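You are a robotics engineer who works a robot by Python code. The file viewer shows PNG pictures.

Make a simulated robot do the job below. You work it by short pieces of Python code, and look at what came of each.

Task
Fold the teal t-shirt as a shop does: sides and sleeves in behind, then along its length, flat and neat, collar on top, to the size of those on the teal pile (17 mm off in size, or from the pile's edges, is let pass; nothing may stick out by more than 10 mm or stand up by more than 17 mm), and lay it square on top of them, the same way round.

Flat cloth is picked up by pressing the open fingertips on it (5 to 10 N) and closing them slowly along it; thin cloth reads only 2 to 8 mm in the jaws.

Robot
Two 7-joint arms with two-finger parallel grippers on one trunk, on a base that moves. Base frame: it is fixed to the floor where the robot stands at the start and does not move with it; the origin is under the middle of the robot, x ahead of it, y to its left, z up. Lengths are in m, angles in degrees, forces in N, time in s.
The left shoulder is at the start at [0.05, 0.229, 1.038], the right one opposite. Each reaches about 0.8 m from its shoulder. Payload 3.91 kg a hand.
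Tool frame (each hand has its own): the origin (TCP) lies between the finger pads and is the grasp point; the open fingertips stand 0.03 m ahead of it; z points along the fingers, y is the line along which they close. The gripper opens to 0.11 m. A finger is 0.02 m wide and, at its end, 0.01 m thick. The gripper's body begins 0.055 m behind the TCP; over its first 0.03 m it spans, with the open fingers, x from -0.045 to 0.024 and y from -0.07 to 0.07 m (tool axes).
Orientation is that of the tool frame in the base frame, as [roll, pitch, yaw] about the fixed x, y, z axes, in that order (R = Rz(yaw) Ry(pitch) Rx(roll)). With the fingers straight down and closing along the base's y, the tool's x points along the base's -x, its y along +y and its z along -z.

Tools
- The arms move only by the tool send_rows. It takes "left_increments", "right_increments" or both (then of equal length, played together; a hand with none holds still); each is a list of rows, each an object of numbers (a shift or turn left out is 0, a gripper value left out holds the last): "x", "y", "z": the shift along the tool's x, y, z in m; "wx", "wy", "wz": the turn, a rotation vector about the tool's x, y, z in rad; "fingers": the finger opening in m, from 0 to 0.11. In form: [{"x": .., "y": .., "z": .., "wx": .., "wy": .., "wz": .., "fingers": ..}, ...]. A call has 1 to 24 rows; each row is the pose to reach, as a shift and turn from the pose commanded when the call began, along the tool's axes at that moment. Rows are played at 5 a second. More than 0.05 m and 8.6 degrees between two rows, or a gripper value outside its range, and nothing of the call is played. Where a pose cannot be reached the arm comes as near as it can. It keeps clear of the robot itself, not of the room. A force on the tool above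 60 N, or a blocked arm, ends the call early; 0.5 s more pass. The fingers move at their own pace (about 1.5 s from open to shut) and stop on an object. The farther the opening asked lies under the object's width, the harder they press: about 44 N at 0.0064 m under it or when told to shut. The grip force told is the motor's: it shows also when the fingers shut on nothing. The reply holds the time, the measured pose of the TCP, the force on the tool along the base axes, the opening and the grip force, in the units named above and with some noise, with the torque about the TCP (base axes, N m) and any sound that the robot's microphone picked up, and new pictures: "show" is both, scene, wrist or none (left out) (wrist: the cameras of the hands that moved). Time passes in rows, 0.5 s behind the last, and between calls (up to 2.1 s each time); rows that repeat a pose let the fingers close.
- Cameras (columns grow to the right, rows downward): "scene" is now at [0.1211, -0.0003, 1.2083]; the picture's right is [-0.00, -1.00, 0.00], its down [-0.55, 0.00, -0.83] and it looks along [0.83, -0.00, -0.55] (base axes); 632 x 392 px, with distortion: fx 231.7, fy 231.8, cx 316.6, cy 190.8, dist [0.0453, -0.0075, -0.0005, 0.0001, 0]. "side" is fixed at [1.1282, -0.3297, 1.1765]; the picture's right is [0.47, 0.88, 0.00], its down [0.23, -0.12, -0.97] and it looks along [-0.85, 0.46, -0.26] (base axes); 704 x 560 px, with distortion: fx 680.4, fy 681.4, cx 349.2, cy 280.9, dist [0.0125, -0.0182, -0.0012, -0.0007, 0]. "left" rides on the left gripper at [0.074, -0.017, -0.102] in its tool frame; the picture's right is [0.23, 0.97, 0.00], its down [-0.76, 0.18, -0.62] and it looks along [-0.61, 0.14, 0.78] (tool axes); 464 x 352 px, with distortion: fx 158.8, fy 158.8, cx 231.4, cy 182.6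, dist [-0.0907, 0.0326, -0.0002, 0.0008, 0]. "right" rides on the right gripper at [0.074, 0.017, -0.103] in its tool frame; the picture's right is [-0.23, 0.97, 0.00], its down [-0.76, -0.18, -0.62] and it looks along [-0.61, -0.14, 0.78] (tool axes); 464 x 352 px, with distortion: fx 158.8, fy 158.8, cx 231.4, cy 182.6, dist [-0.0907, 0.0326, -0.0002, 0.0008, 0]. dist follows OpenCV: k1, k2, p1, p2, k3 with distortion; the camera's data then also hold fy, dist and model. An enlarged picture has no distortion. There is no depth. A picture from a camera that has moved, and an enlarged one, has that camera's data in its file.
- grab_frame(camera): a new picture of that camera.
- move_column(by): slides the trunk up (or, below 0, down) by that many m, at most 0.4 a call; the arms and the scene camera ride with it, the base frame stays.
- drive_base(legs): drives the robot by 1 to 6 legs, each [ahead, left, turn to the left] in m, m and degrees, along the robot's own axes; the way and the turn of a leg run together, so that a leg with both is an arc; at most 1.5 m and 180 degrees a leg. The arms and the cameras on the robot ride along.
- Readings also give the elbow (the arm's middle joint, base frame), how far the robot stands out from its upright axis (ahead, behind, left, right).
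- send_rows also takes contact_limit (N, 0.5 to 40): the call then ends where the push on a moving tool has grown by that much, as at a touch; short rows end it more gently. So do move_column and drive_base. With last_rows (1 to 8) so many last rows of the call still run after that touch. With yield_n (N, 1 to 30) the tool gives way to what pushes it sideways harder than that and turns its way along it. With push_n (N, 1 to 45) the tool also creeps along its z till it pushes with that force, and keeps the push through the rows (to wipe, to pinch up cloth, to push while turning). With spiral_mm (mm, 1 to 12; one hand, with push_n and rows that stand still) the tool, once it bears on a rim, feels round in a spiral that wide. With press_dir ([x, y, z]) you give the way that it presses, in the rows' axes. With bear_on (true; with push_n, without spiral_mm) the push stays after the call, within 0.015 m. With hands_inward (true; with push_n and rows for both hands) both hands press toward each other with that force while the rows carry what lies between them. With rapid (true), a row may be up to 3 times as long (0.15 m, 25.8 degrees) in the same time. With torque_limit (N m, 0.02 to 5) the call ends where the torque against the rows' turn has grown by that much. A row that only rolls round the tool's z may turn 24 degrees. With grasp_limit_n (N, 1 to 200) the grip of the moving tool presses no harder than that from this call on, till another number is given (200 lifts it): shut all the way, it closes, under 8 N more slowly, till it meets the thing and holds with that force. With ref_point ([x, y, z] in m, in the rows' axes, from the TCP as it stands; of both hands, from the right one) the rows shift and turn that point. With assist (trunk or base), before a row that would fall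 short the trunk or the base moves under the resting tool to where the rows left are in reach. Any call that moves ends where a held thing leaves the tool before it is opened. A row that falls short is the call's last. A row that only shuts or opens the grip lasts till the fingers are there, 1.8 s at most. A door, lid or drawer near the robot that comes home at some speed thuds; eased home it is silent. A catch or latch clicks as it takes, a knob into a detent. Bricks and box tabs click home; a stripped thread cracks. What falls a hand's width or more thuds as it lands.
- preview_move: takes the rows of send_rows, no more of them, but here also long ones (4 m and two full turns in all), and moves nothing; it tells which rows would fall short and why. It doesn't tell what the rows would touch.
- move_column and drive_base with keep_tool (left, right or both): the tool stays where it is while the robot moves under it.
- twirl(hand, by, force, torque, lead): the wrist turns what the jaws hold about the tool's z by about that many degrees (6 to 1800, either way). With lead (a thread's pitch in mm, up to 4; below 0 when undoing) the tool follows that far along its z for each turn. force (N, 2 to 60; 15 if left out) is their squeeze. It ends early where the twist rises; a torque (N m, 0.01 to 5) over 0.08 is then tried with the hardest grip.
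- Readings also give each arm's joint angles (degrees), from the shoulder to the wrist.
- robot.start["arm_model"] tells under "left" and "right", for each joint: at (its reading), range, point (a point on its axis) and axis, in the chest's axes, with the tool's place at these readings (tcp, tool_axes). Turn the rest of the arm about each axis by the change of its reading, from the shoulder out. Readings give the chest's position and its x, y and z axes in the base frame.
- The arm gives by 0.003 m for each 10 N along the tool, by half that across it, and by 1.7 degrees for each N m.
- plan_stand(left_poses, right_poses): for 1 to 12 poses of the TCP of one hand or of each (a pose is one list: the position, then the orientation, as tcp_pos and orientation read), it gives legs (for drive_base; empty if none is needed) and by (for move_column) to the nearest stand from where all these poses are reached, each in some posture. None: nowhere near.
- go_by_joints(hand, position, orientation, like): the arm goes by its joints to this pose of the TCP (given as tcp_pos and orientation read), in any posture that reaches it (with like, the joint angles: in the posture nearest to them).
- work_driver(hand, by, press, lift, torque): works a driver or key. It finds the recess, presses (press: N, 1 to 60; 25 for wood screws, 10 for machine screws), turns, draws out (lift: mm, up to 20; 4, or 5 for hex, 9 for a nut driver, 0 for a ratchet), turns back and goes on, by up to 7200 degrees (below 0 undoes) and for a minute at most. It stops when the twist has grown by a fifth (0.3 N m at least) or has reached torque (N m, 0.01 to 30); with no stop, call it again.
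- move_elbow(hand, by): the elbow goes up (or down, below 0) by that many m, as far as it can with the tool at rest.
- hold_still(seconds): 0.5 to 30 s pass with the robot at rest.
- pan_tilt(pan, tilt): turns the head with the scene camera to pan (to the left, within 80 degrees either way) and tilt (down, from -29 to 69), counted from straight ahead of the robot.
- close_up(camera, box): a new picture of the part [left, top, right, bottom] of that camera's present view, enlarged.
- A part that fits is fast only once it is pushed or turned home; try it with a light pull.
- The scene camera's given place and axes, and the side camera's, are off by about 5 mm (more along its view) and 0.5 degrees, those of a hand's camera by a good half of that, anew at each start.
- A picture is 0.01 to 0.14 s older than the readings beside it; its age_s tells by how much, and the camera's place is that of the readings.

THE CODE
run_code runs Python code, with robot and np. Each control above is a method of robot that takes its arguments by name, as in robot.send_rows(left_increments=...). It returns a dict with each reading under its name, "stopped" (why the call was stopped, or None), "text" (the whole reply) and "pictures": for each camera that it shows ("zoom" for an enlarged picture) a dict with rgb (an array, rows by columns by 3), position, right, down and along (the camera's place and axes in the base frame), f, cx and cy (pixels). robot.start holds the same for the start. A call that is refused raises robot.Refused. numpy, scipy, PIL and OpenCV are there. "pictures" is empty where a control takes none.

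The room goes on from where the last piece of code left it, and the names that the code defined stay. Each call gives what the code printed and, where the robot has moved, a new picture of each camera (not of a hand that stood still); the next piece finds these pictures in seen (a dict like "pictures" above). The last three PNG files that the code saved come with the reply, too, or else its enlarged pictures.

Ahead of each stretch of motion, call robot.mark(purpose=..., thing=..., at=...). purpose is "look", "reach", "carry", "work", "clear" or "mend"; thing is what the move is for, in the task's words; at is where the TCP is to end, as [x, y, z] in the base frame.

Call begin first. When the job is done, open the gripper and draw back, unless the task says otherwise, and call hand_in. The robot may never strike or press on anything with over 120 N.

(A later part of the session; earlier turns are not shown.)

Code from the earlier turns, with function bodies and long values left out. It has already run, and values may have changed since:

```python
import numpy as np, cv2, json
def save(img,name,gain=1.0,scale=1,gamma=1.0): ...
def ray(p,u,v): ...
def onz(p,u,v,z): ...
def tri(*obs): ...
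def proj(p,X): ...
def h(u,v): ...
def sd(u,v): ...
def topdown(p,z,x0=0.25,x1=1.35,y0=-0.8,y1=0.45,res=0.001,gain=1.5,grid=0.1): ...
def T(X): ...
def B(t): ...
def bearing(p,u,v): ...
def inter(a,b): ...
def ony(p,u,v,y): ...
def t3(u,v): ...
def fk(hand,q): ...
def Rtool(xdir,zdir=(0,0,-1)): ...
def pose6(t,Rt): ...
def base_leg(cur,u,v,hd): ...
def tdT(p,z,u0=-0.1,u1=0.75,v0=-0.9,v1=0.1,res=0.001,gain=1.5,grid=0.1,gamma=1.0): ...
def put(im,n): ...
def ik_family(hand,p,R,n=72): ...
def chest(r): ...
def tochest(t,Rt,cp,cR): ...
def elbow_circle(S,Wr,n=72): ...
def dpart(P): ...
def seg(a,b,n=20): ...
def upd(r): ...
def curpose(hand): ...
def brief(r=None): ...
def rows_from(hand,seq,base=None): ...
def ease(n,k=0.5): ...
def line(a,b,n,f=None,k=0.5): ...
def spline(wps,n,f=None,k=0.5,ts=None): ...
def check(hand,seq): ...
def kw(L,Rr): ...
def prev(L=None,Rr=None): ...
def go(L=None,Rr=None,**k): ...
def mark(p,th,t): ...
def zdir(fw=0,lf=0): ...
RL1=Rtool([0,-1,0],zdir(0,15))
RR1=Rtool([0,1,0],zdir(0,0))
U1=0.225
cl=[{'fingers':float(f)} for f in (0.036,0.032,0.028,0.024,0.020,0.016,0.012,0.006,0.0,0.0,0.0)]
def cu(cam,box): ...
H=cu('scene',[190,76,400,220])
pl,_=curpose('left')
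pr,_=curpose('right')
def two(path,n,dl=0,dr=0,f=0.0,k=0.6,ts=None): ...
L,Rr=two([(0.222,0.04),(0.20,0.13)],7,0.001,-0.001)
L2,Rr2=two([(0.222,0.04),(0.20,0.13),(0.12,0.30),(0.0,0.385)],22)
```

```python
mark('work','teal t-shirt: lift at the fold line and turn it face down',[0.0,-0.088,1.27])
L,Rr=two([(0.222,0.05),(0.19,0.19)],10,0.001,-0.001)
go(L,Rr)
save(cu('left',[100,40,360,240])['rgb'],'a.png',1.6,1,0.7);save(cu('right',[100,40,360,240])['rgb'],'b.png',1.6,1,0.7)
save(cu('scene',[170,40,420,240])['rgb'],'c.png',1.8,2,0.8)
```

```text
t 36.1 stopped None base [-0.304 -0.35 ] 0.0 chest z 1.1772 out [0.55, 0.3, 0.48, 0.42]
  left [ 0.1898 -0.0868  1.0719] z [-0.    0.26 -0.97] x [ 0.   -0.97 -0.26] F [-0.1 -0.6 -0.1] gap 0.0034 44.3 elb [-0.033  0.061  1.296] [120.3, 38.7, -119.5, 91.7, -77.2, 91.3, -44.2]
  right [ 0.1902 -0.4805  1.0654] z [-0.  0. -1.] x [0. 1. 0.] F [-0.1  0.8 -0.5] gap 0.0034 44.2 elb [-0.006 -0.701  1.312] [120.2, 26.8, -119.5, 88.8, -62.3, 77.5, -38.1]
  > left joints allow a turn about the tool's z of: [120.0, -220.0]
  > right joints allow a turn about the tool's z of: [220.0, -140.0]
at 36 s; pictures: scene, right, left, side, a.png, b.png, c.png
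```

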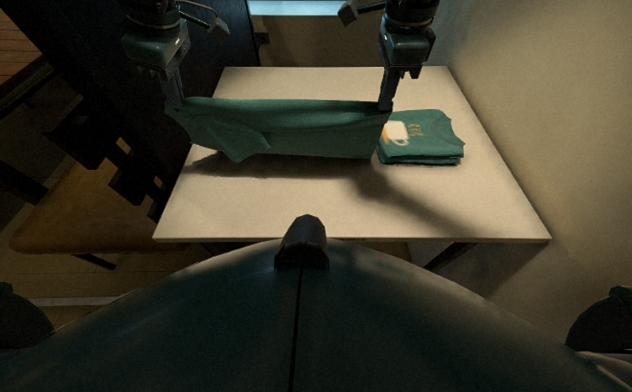

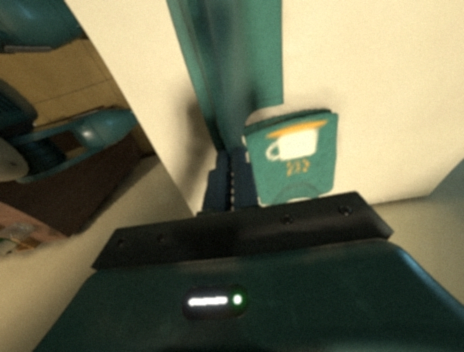

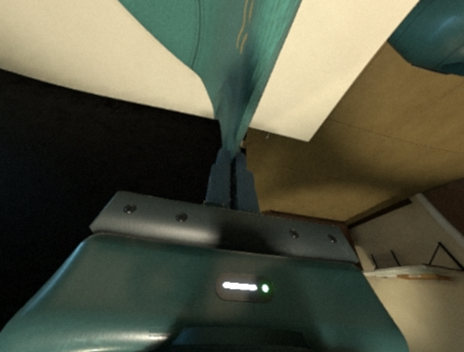

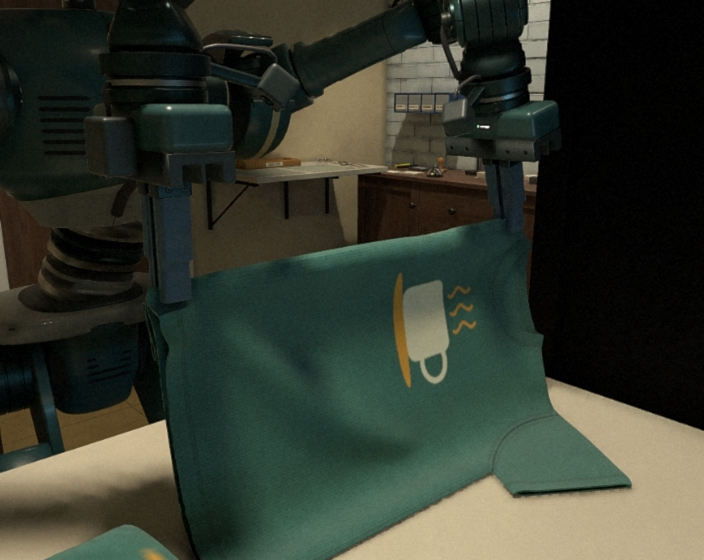

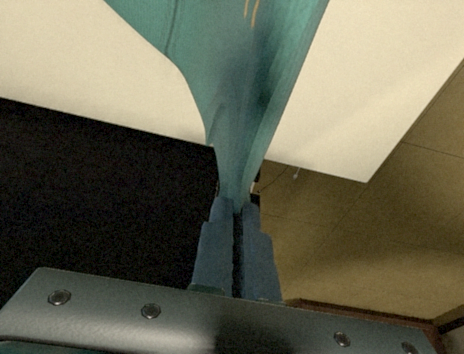

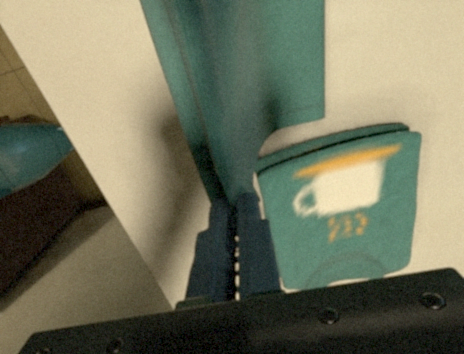

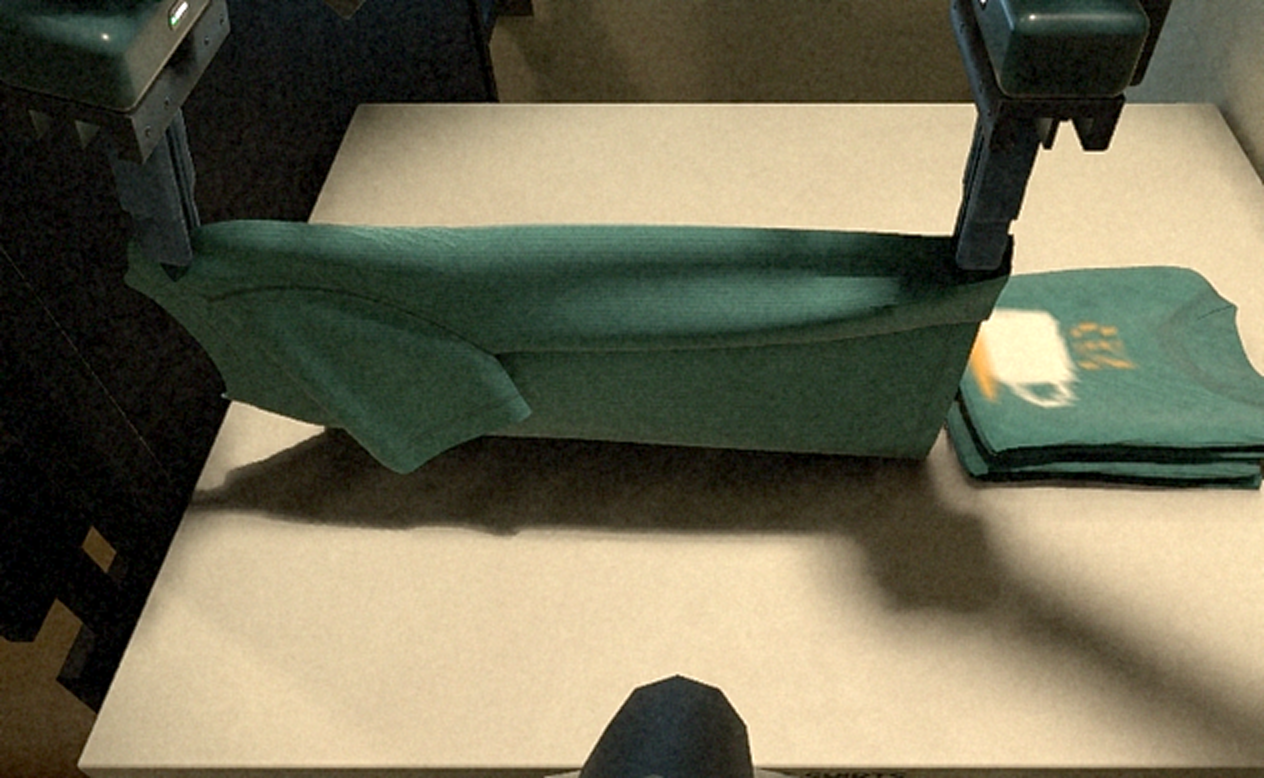

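```python
L,Rr=two([(0.11,0.30),(-0.015,0.345)],14,0.001,-0.001,k=0.8);prev(L,Rr)
go(L,Rr)
```

```text
[(np.float64(0.026), np.float64(0.0)), (np.float64(0.026), np.float64(0.0))] every row is in reach
t 40.1 stopped None base [-0.304 -0.35 ] 0.0 chest z 1.1776 out [0.35, 0.3, 0.53, 0.48]
  left [-0.0148 -0.086   1.2308] z [ 0.    0.26 -0.97] x [-0.   -0.97 -0.26] F [ 0.2 -1.5  0. ] gap 0.0034 43.6 elb [-0.161  0.119  1.352] [153.4, 53.6, -112.3, 120.3, -51.6, 112.6, -29.2]
  right [-0.015  -0.4803  1.2234] z [-0. -0. -1.] x [ 0.  1. -0.] F [ 0.1  1.7 -0.3] gap 0.0034 43.5 elb [-0.124 -0.759  1.392] [149.6, 39.4, -107.6, 117.3, -40.4, 91.5, -18.8]
  > left joints allow a turn about the tool's z of: [140.0, -210.0]
  > right joints allow a turn about the tool's z of: [200.0, -170.0]
at 40 s; pictures: scene, right, left, side
```

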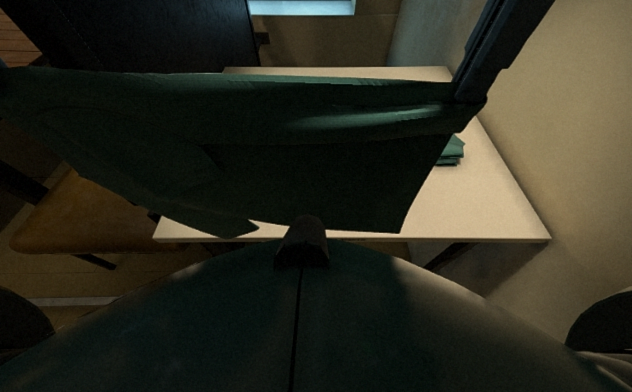

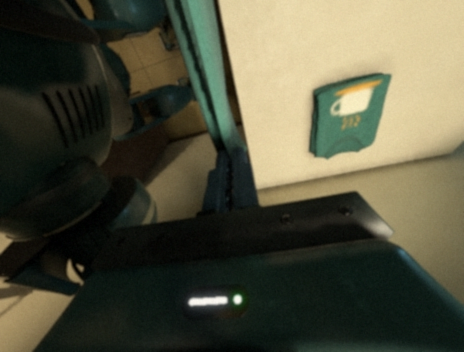

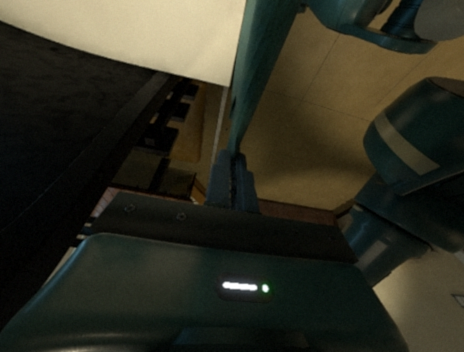

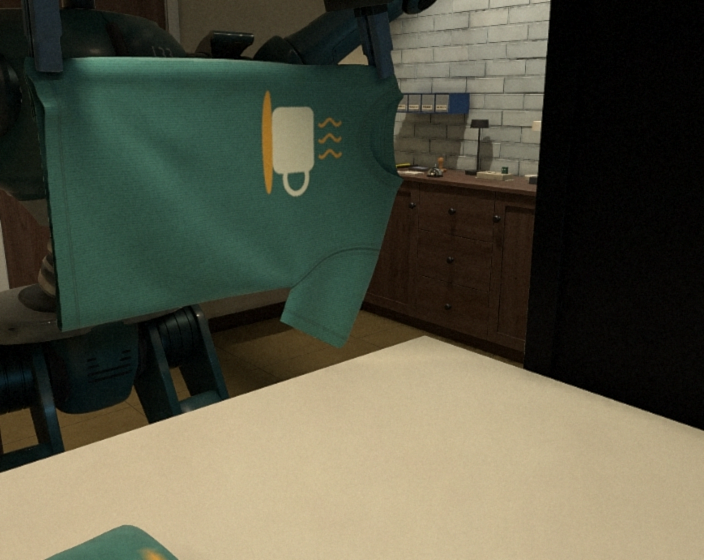

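```python
mark('work','teal t-shirt: lay it face down with one side folded in',[0.325,-0.088,0.893])
L,Rr=two([(-0.008,0.275),(0.035,0.215),(0.15,0.115),(0.275,0.032),(0.325,0.008)],24,0.0005,-0.0005,k=0.5);prev(L,Rr)
go(L,Rr)
save(cu('scene',[150,60,400,250])['rgb'],'c.png',1.8,2,0.8)
```

```text
[(np.float64(0.0271), np.float64(0.1)), (np.float64(0.0271), np.float64(0.1))] every row is in reach
t 45.5 stopped None base [-0.304 -0.35 ] 0.0 chest z 1.1778 out [0.69, 0.3, 0.36, 0.3]
  left [ 0.3242 -0.0887  0.8933] z [-0.    0.26 -0.97] x [-0.   -0.97 -0.26] F [-0.3 -0.   0.4] gap 0.0034 44.0 elb [ 0.048 -0.059  1.163] [89.1, 14.5, -119.3, 37.9, -81.0, 77.3, -66.3]
  right [ 0.3256 -0.4809  0.8875] z [ 0.  0. -1.] x [-0.  1.  0.] F [-0.4  0.2  0.3] gap 0.0034 44.1 elb [ 0.054 -0.582  1.156] [87.8, 4.3, -119.5, 31.4, -65.0, 73.1, -66.2]
  > left joints allow a turn about the tool's z of: [100.0, -240.0]
  > right joints allow a turn about the tool's z of: [240.0, -100.0]
at 46 s; pictures: scene, right, left, side, c.png
```

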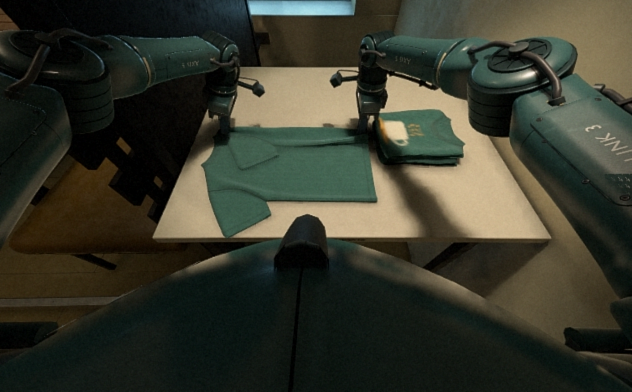

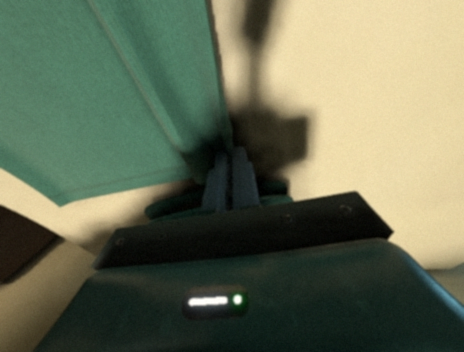

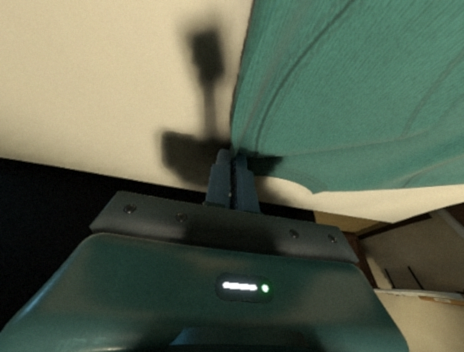

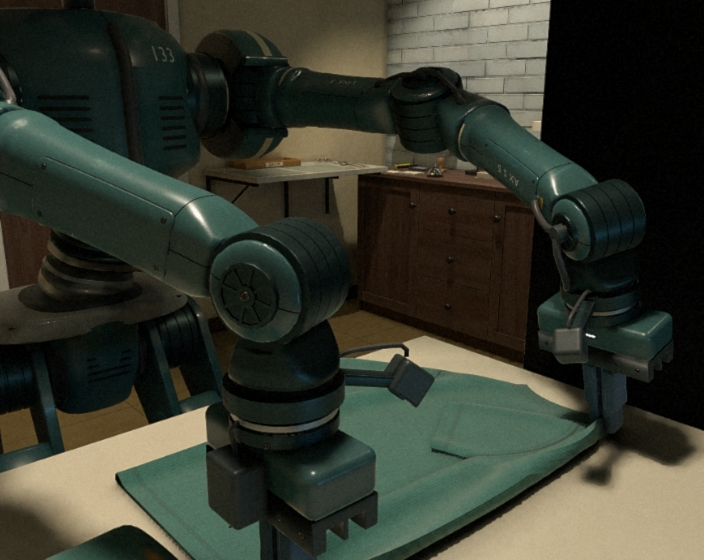

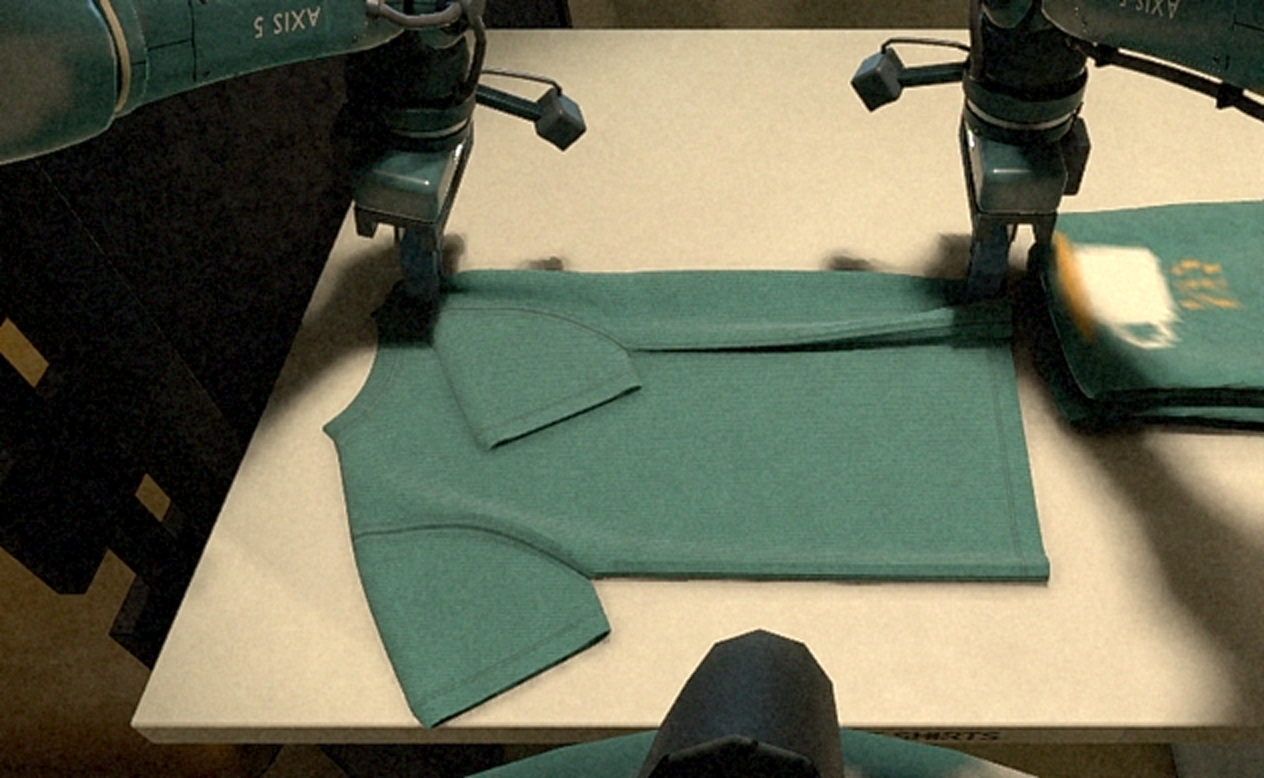

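```python
save(cu('right',[40,0,300,230])['rgb'],'a.png',1.6,2,0.7)
save(cu('side',[280,360,660,560])['rgb'],'b.png',1.6,2,0.8)
H=cu('scene',[190,100,400,245]);put(tdT(H,0.854,-0.03,0.42,-0.55,0.03,0.0005,1.8,0.05),'c.png')
```

```text
at 46 s; pictures: a.png, b.png, c.png
```

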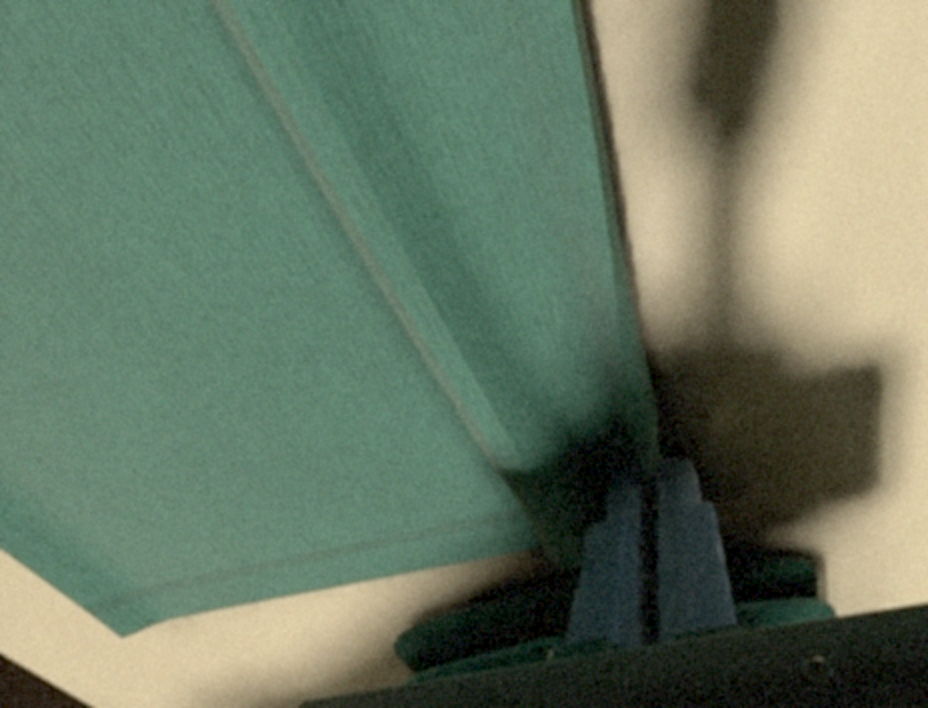

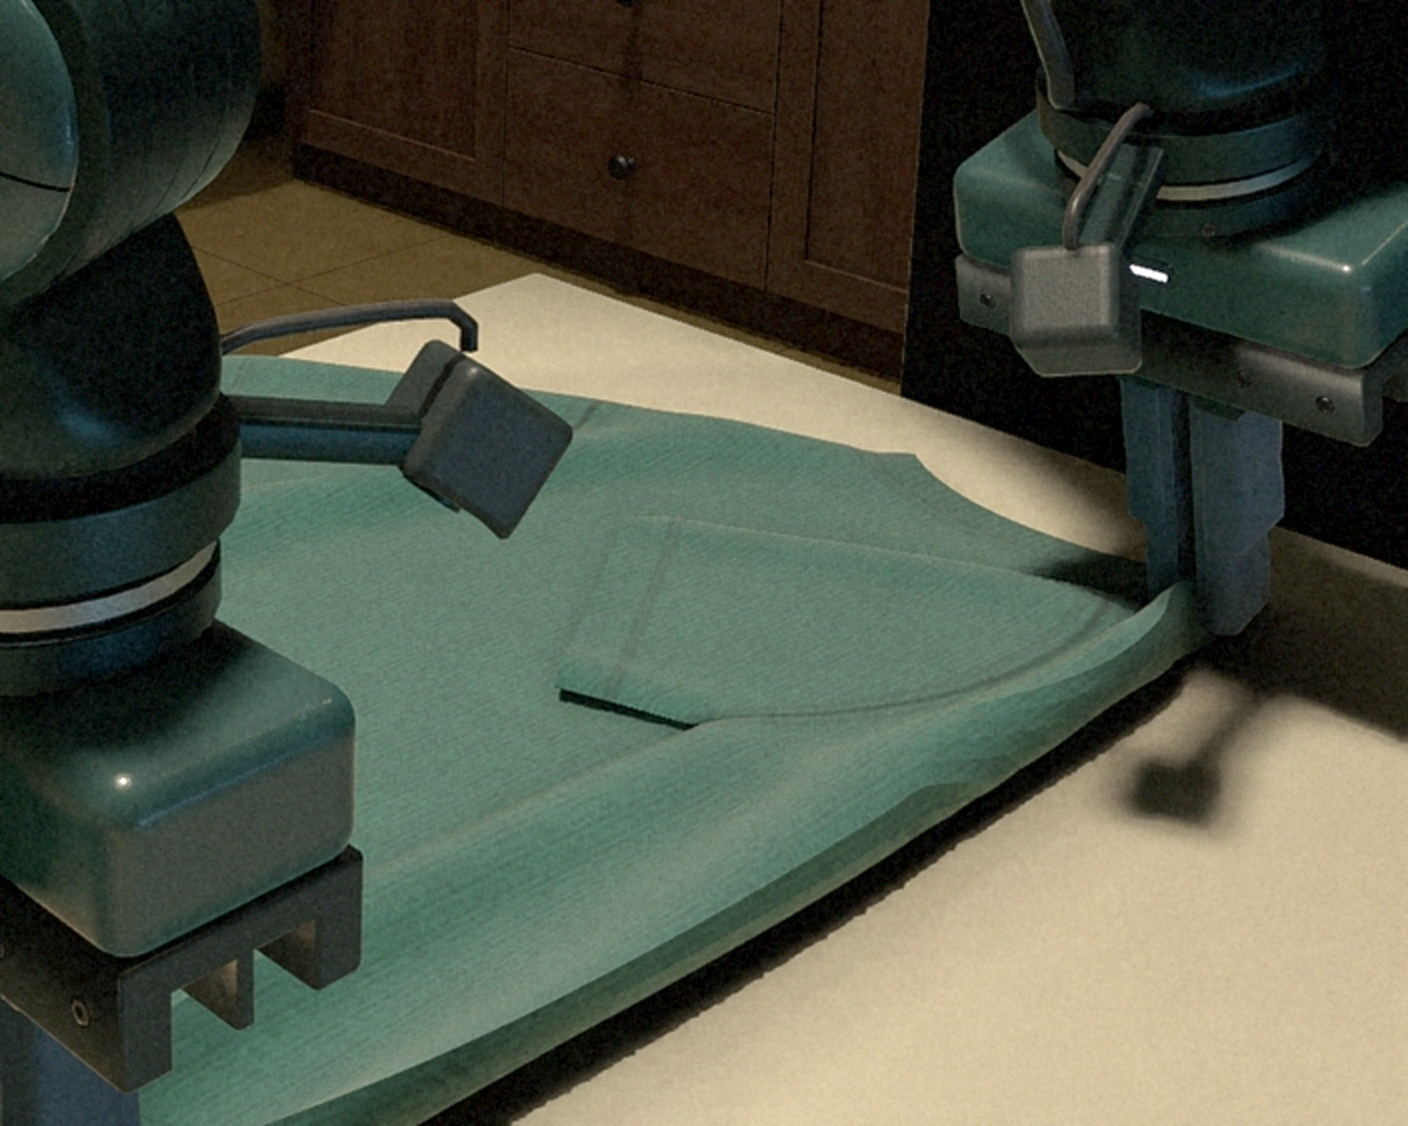

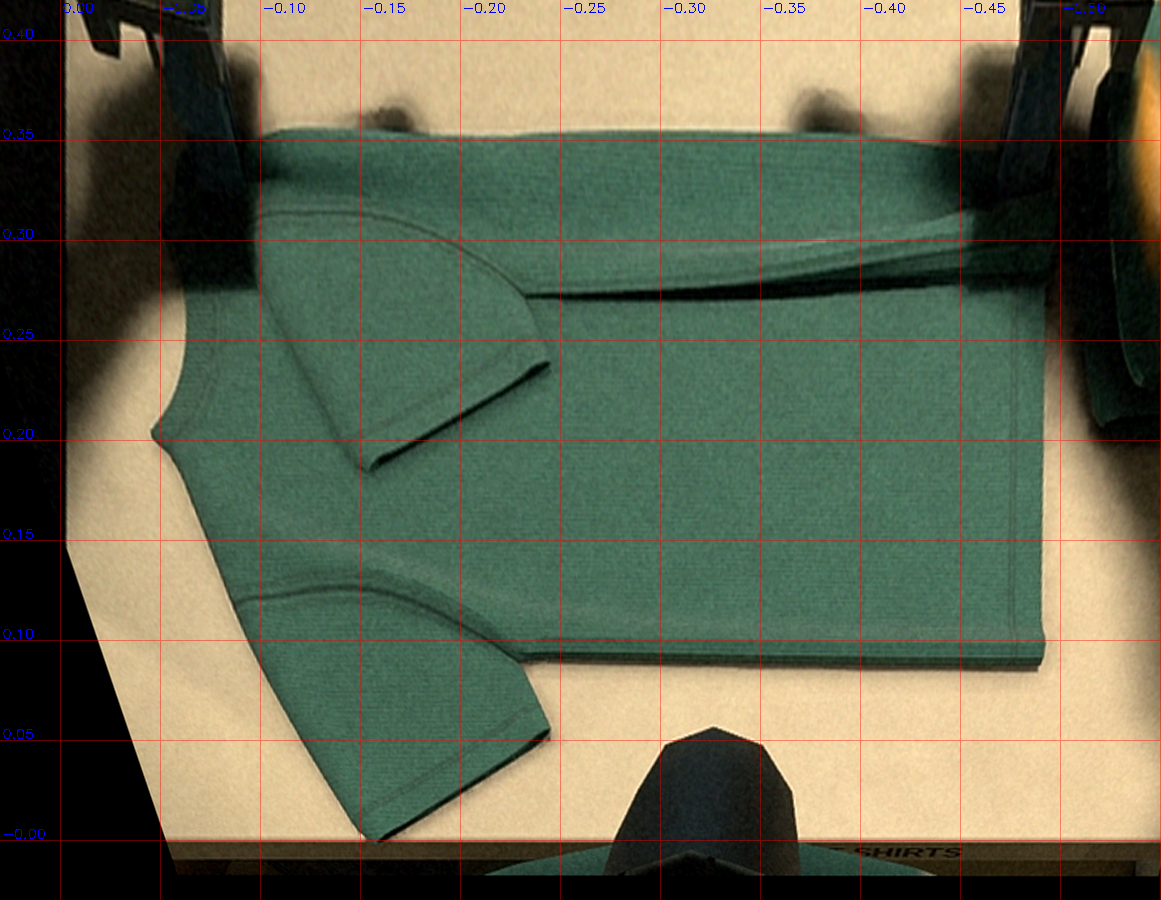

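```python
mark('clear','teal t-shirt',[0.24,-0.11,0.99])
r=upd(robot.send_rows(left_increments=[{'fingers':0.03}],right_increments=[{'fingers':0.03}]));brief()
save(cu('right',[40,0,300,230])['rgb'],'a.png',1.6,1,0.7)
cl_,cr_=curpose('left'),curpose('right')
L=spline([cl_,(cl_[0]+[0,0,0.035],RL1),([0.20,-0.125,0.99],RL1)],9,0.03,k=0.6)
Rr=spline([cr_,(cr_[0]+[0,0,0.035],RR1),([0.20,-0.478,0.99],RR1)],9,0.03,k=0.6)
go(L,Rr)
save(cu('side',[100,330,704,560])['rgb'],'b.png',1.6,2,0.8)
H=cu('scene',[190,100,400,245]);put(tdT(H,0.854,-0.03,0.42,-0.55,0.03,0.0005,1.8,0.05),'c.png')
```

```text
t 50.6 stopped None base [-0.304 -0.35 ] 0.0 chest z 1.1778 out [0.69, 0.3, 0.36, 0.3]
  left [ 0.3242 -0.0887  0.8933] z [-0.    0.26 -0.97] x [-0.   -0.97 -0.26] F [-0.2  0.4 -0.1] gap 0.0304 0.1 elb [ 0.048 -0.058  1.164] [89.2, 14.5, -119.4, 38.0, -81.0, 77.3, -66.2]
  right [ 0.3255 -0.4807  0.8873] z [ 0.  0. -1.] x [-0.  1.  0.] F [-0.1 -0.2 -0.1] gap 0.0304 0.0 elb [ 0.053 -0.582  1.157] [87.9, 4.3, -119.5, 31.6, -65.1, 73.0, -66.1]
  > left joints allow a turn about the tool's z of: [100.0, -240.0]
  > right joints allow a turn about the tool's z of: [240.0, -100.0]
t 52.9 stopped None base [-0.304 -0.35 ] 0.0 chest z 1.1776 out [0.56, 0.3, 0.45, 0.42]
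  left [ 0.2005 -0.1238  0.99  ] z [ 0.    0.25 -0.97] x [-0.   -0.97 -0.25] F [0.4 0.4 0.1] gap 0.0304 0.1 elb [-0.     0.034  1.263] [110.6, 32.6, -120.9, 89.9, -81.2, 82.8, -38.3]
  right [ 0.2    -0.4781  0.9903] z [-0.  0. -1.] x [ 0.  1. -0.] F [ 0.1 -0.2 -0.1] gap 0.0304 0.1 elb [ 0.013 -0.693  1.278] [112.5, 25.1, -122.6, 87.7, -67.2, 69.7, -37.3]
  > left joints allow a turn about the tool's z of: [130.0, -210.0]
  > right joints allow a turn about the tool's z of: [220.0, -130.0]
at 53 s; pictures: scene, right, left, side, a.png, b.png, c.png
```

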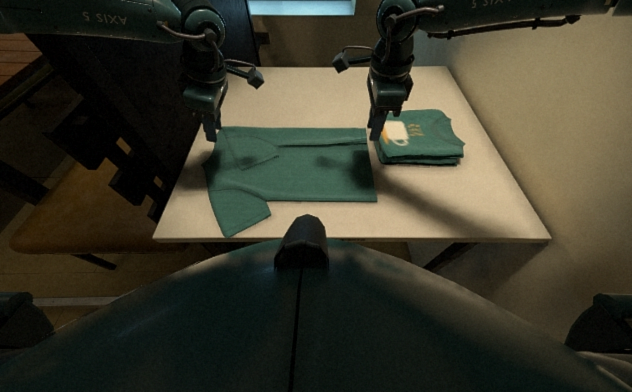

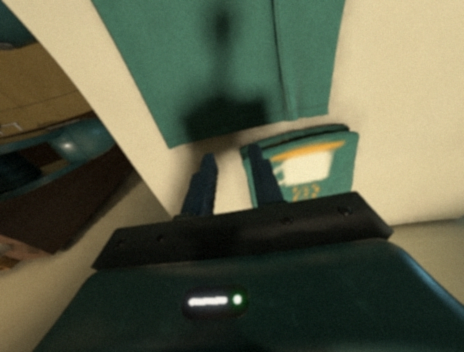

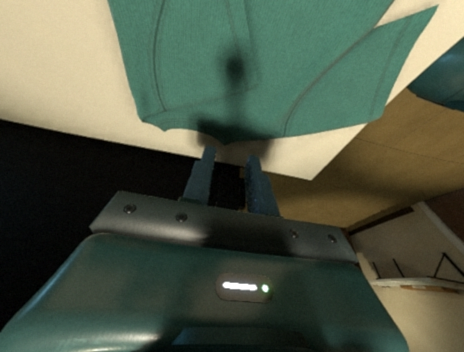

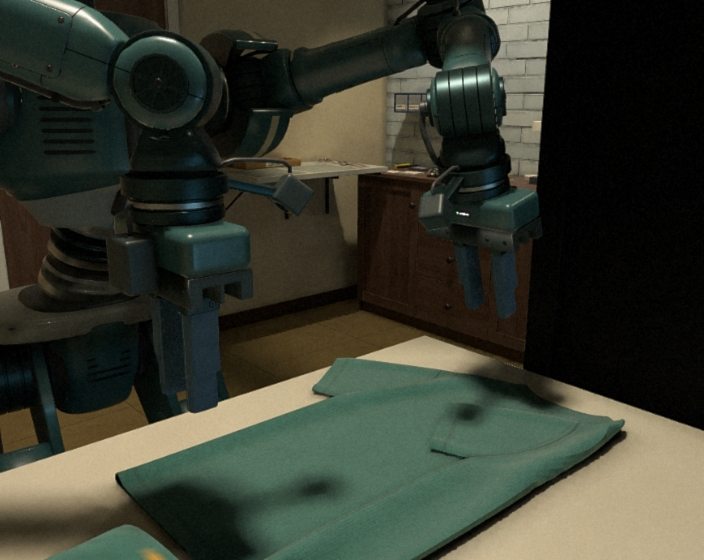

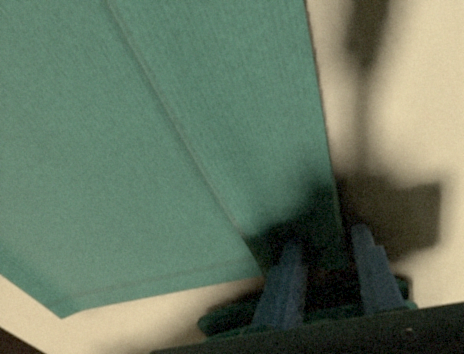

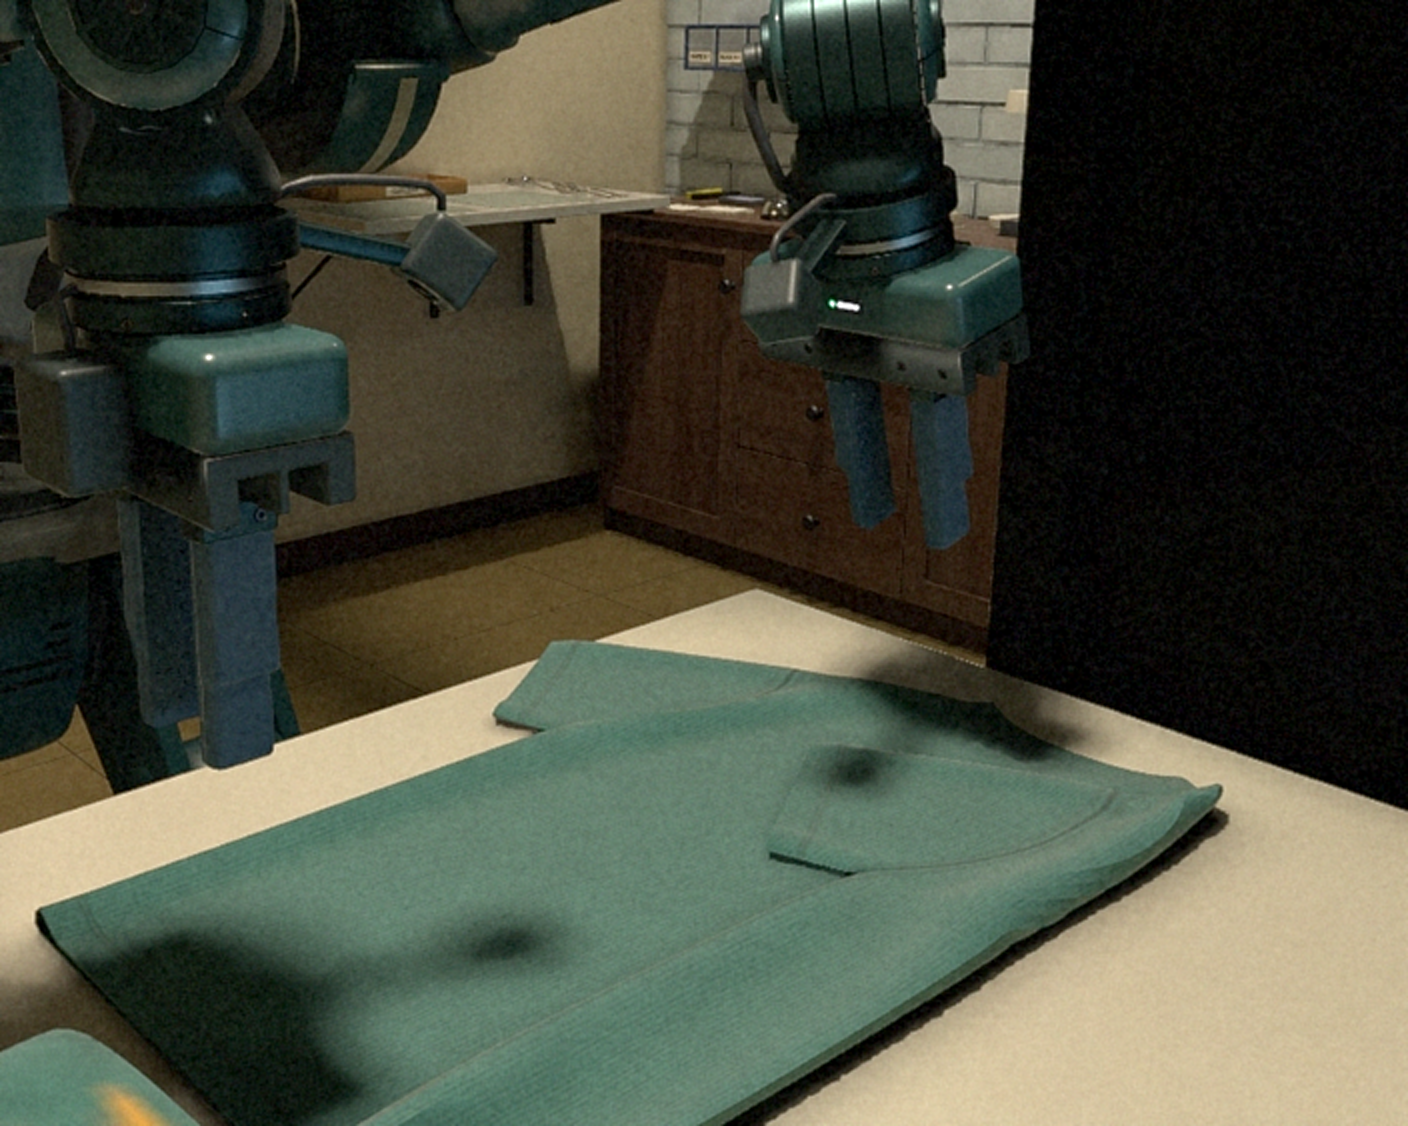

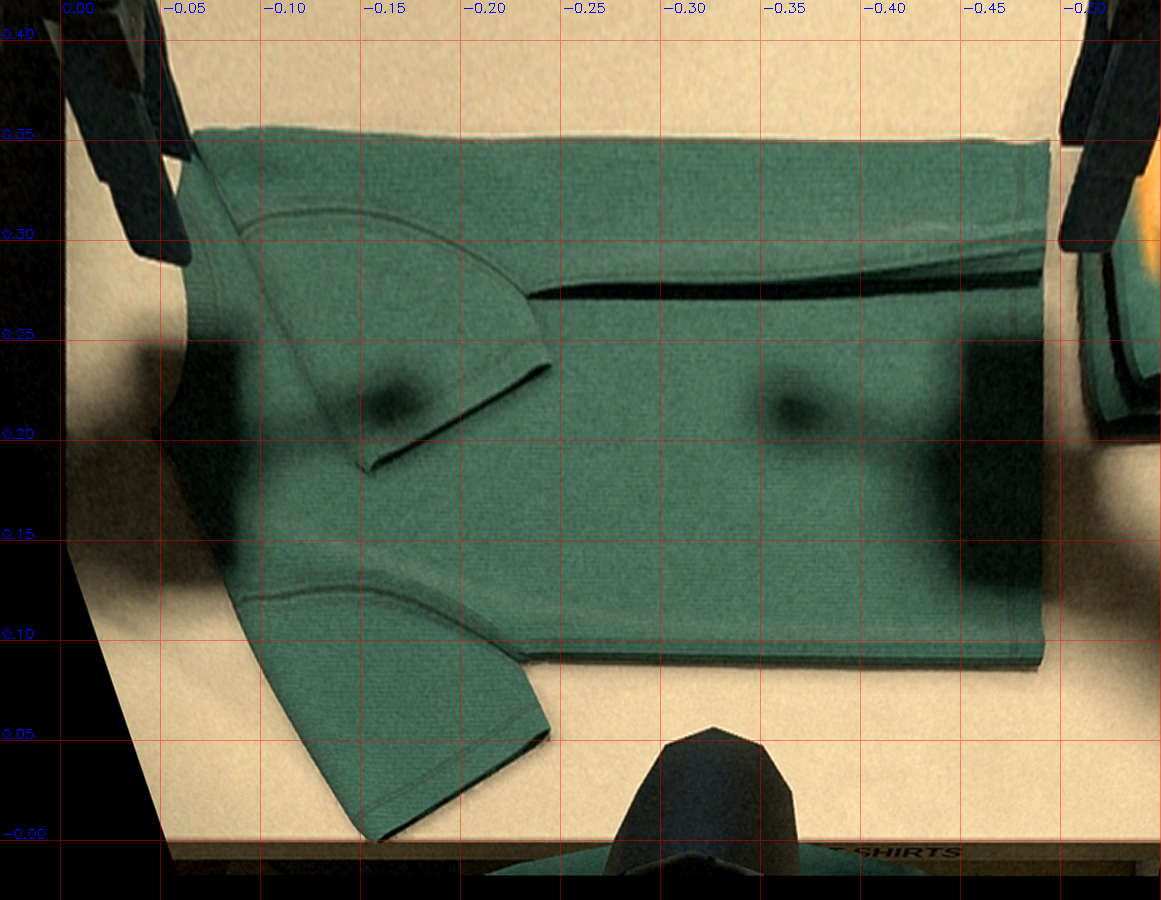

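```python
A=cu('right',[150,40,350,170]);Bs=cu('scene',[335,118,395,210]);C=cu('left',[100,0,450,170]);D=cu('side',[90,440,230,560])
save(A['rgb'],'a.png',1.8,2,0.7);save(Bs['rgb'],'b.png',2.0,2,0.7);save(D['rgb'],'c.png',2.0,1,0.7)
print(Bs['rgb'].shape)
```

```text
(389, 632, 3)
at 53 s; pictures: a.png, b.png, c.png
```

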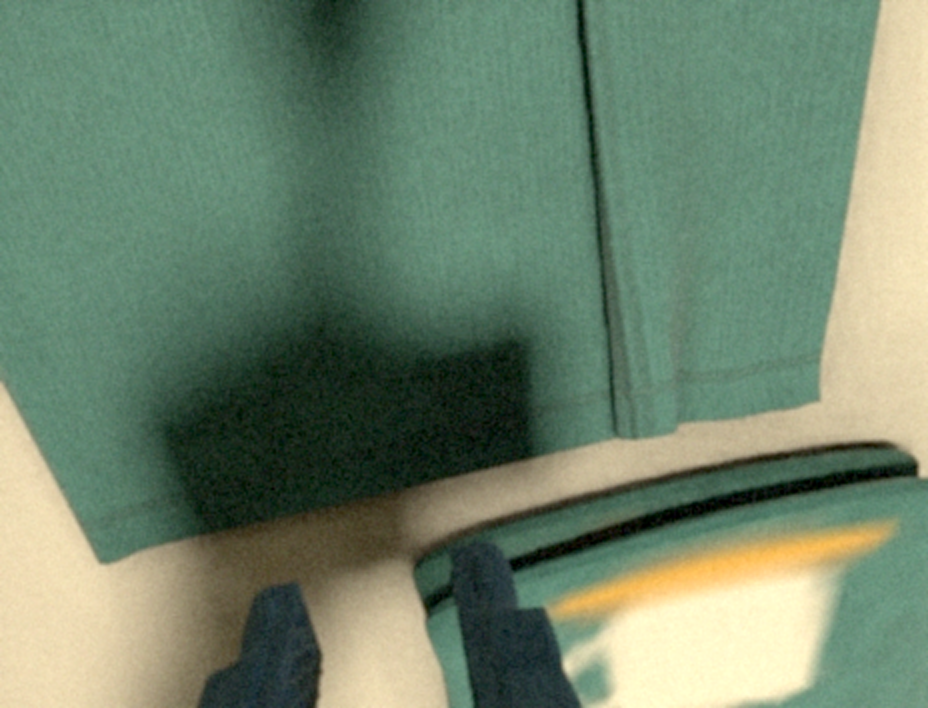

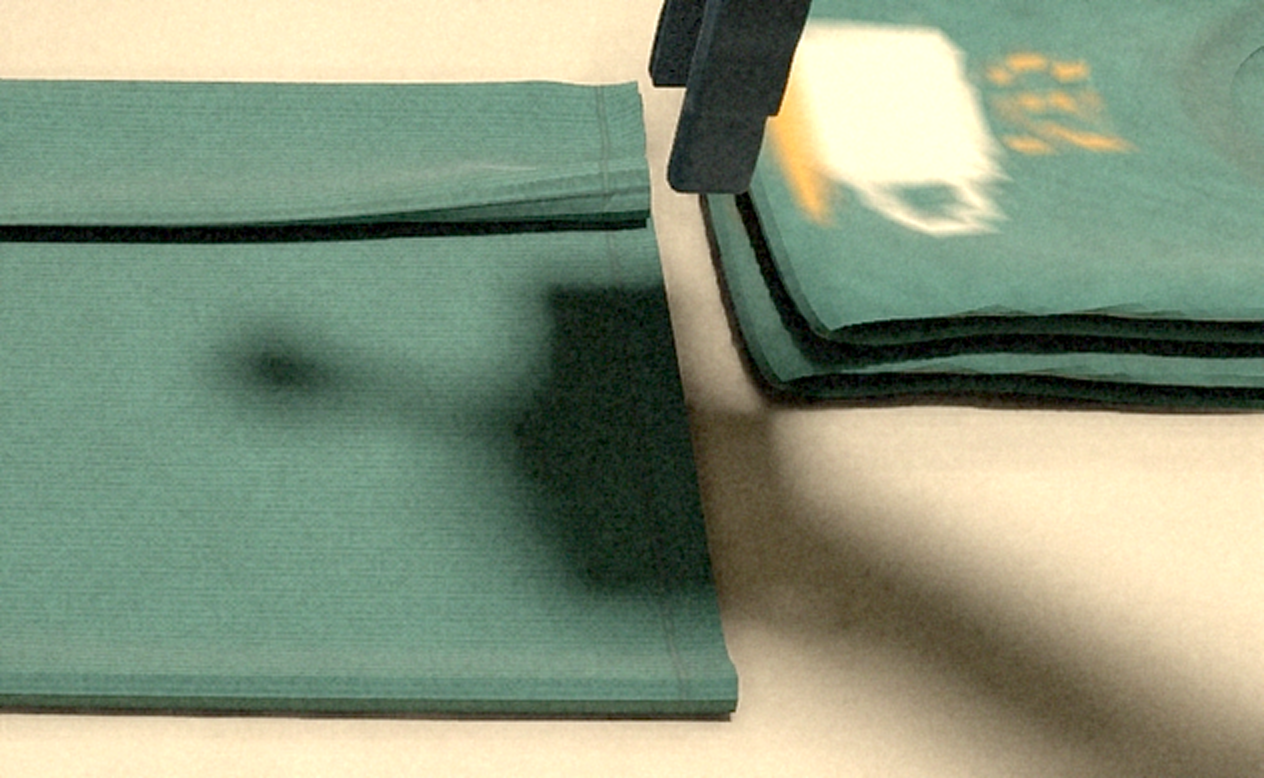

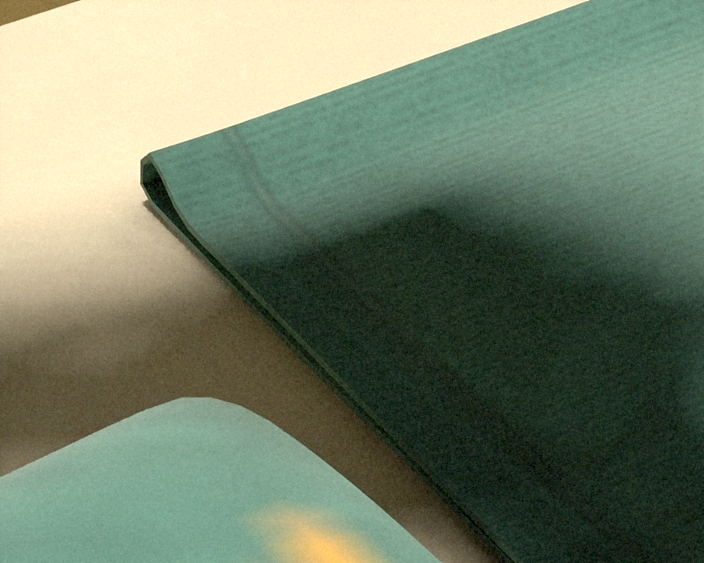

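```python
a=tdT(cu('left',[90,0,464,200]),0.855,-0.03,0.40,-0.27,0.0,0.0005,1.6,0.05)
b=tdT(cu('right',[90,0,370,190]),0.855,-0.03,0.40,-0.55,-0.30,0.0005,1.6,0.05)
put(np.hstack([a,b]),'a.png')
for k,(p,q) in {'flapTopHem':((648,175),(655,435)),'farcorner':((637,82),(820,401)),'nearcorner':((737,695),(104,562))}.items():
    X,e=tri((Bs,*h(*p)),(A,*h(*q)));print(k,T(X).round(4),np.round(e,4))
```

```text
flapTopHem [ 0.2854 -0.4888  0.8696] [0.0008 0.0008]
farcorner [ 0.3359 -0.4917  0.8657] [0.0005 0.0005]
nearcorner [ 0.0912 -0.4926  0.8572] [0.002 0.002]
at 53 s; pictures: a.png
```

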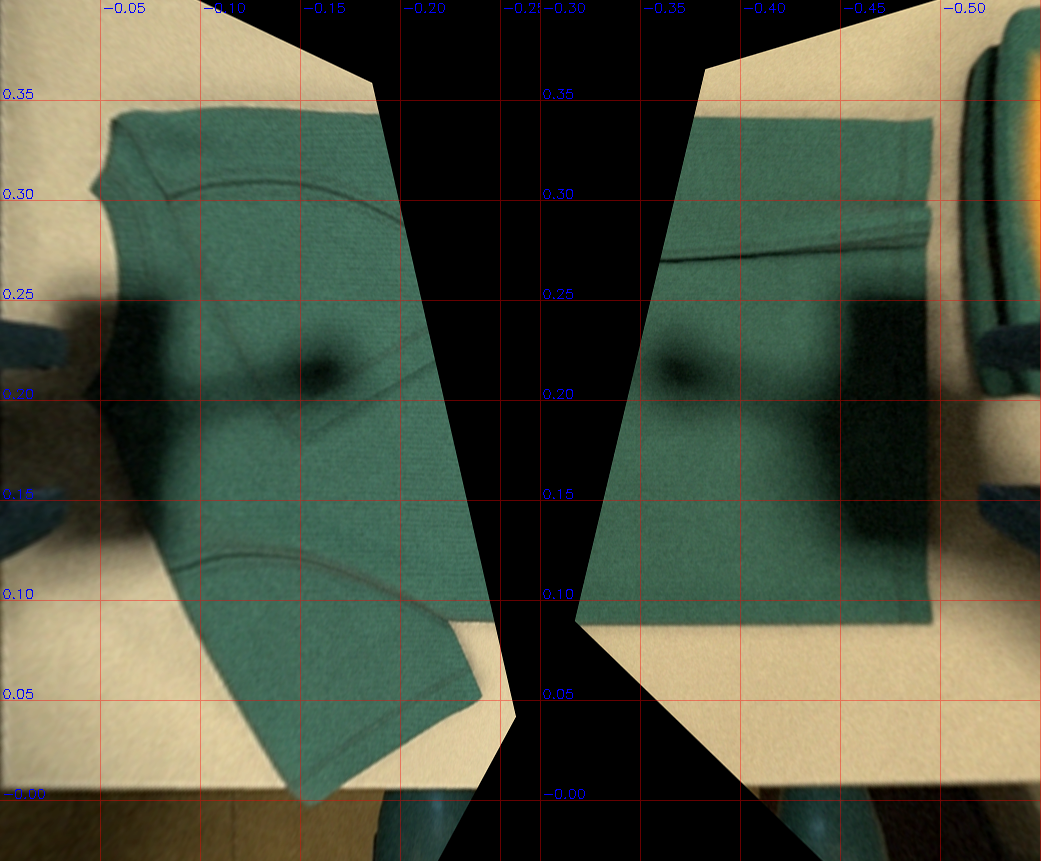

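```python
RL2=Rtool([0,-1,0]);RR2=RR1
mark('reach','teal t-shirt: near sleeve tip and hem corner',[0.024,-0.16,0.883])
L=spline([curpose('left'),([0.05,-0.157,0.945],RL2),([0.024,-0.160,0.894],RL2)],11,0.03,k=0.8)
Rr=spline([curpose('right'),([0.113,-0.48,0.94],RR2),([0.099,-0.480,0.892],RR2)],11,0.03,k=0.8)
prev(L,Rr);go(L,Rr)
save(cu('left',[150,90,310,210])['rgb'],'a.png',2.0,1,0.7);save(cu('right',[150,90,310,210])['rgb'],'b.png',2.0,1,0.7)
save(cu('side',[90,320,450,520])['rgb'],'c.png',1.8,2,0.8)
```

```text
[(np.float64(0.0279), np.float64(2.6)), (np.float64(0.0193), np.float64(0.0))] every row is in reach
t 55.6 stopped None base [-0.304 -0.35 ] 0.0 chest z 1.1783 out [0.46, 0.3, 0.52, 0.44]
  left [ 0.0242 -0.16    0.8944] z [-0.    0.01 -1.  ] x [ 0.   -1.   -0.01] F [0.  0.5 0.2] gap 0.0304 0.0 elb [-0.042  0.103  1.212] [101.8, 48.7, -124.2, 128.9, -100.1, 65.9, -9.7]
  right [ 0.0992 -0.4799  0.8919] z [-0.  0. -1.] x [0. 1. 0.] F [ 0.2 -0.1  0. ] gap 0.0304 0.0 elb [ 0.011 -0.725  1.234] [104.3, 31.3, -126.0, 110.4, -87.5, 59.2, -15.6]
  > left joints allow a turn about the tool's z of: [160.0, -180.0]
  > right joints allow a turn about the tool's z of: [190.0, -150.0]
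at 56 s; pictures: scene, right, left, side, a.png, b.png, c.png
```

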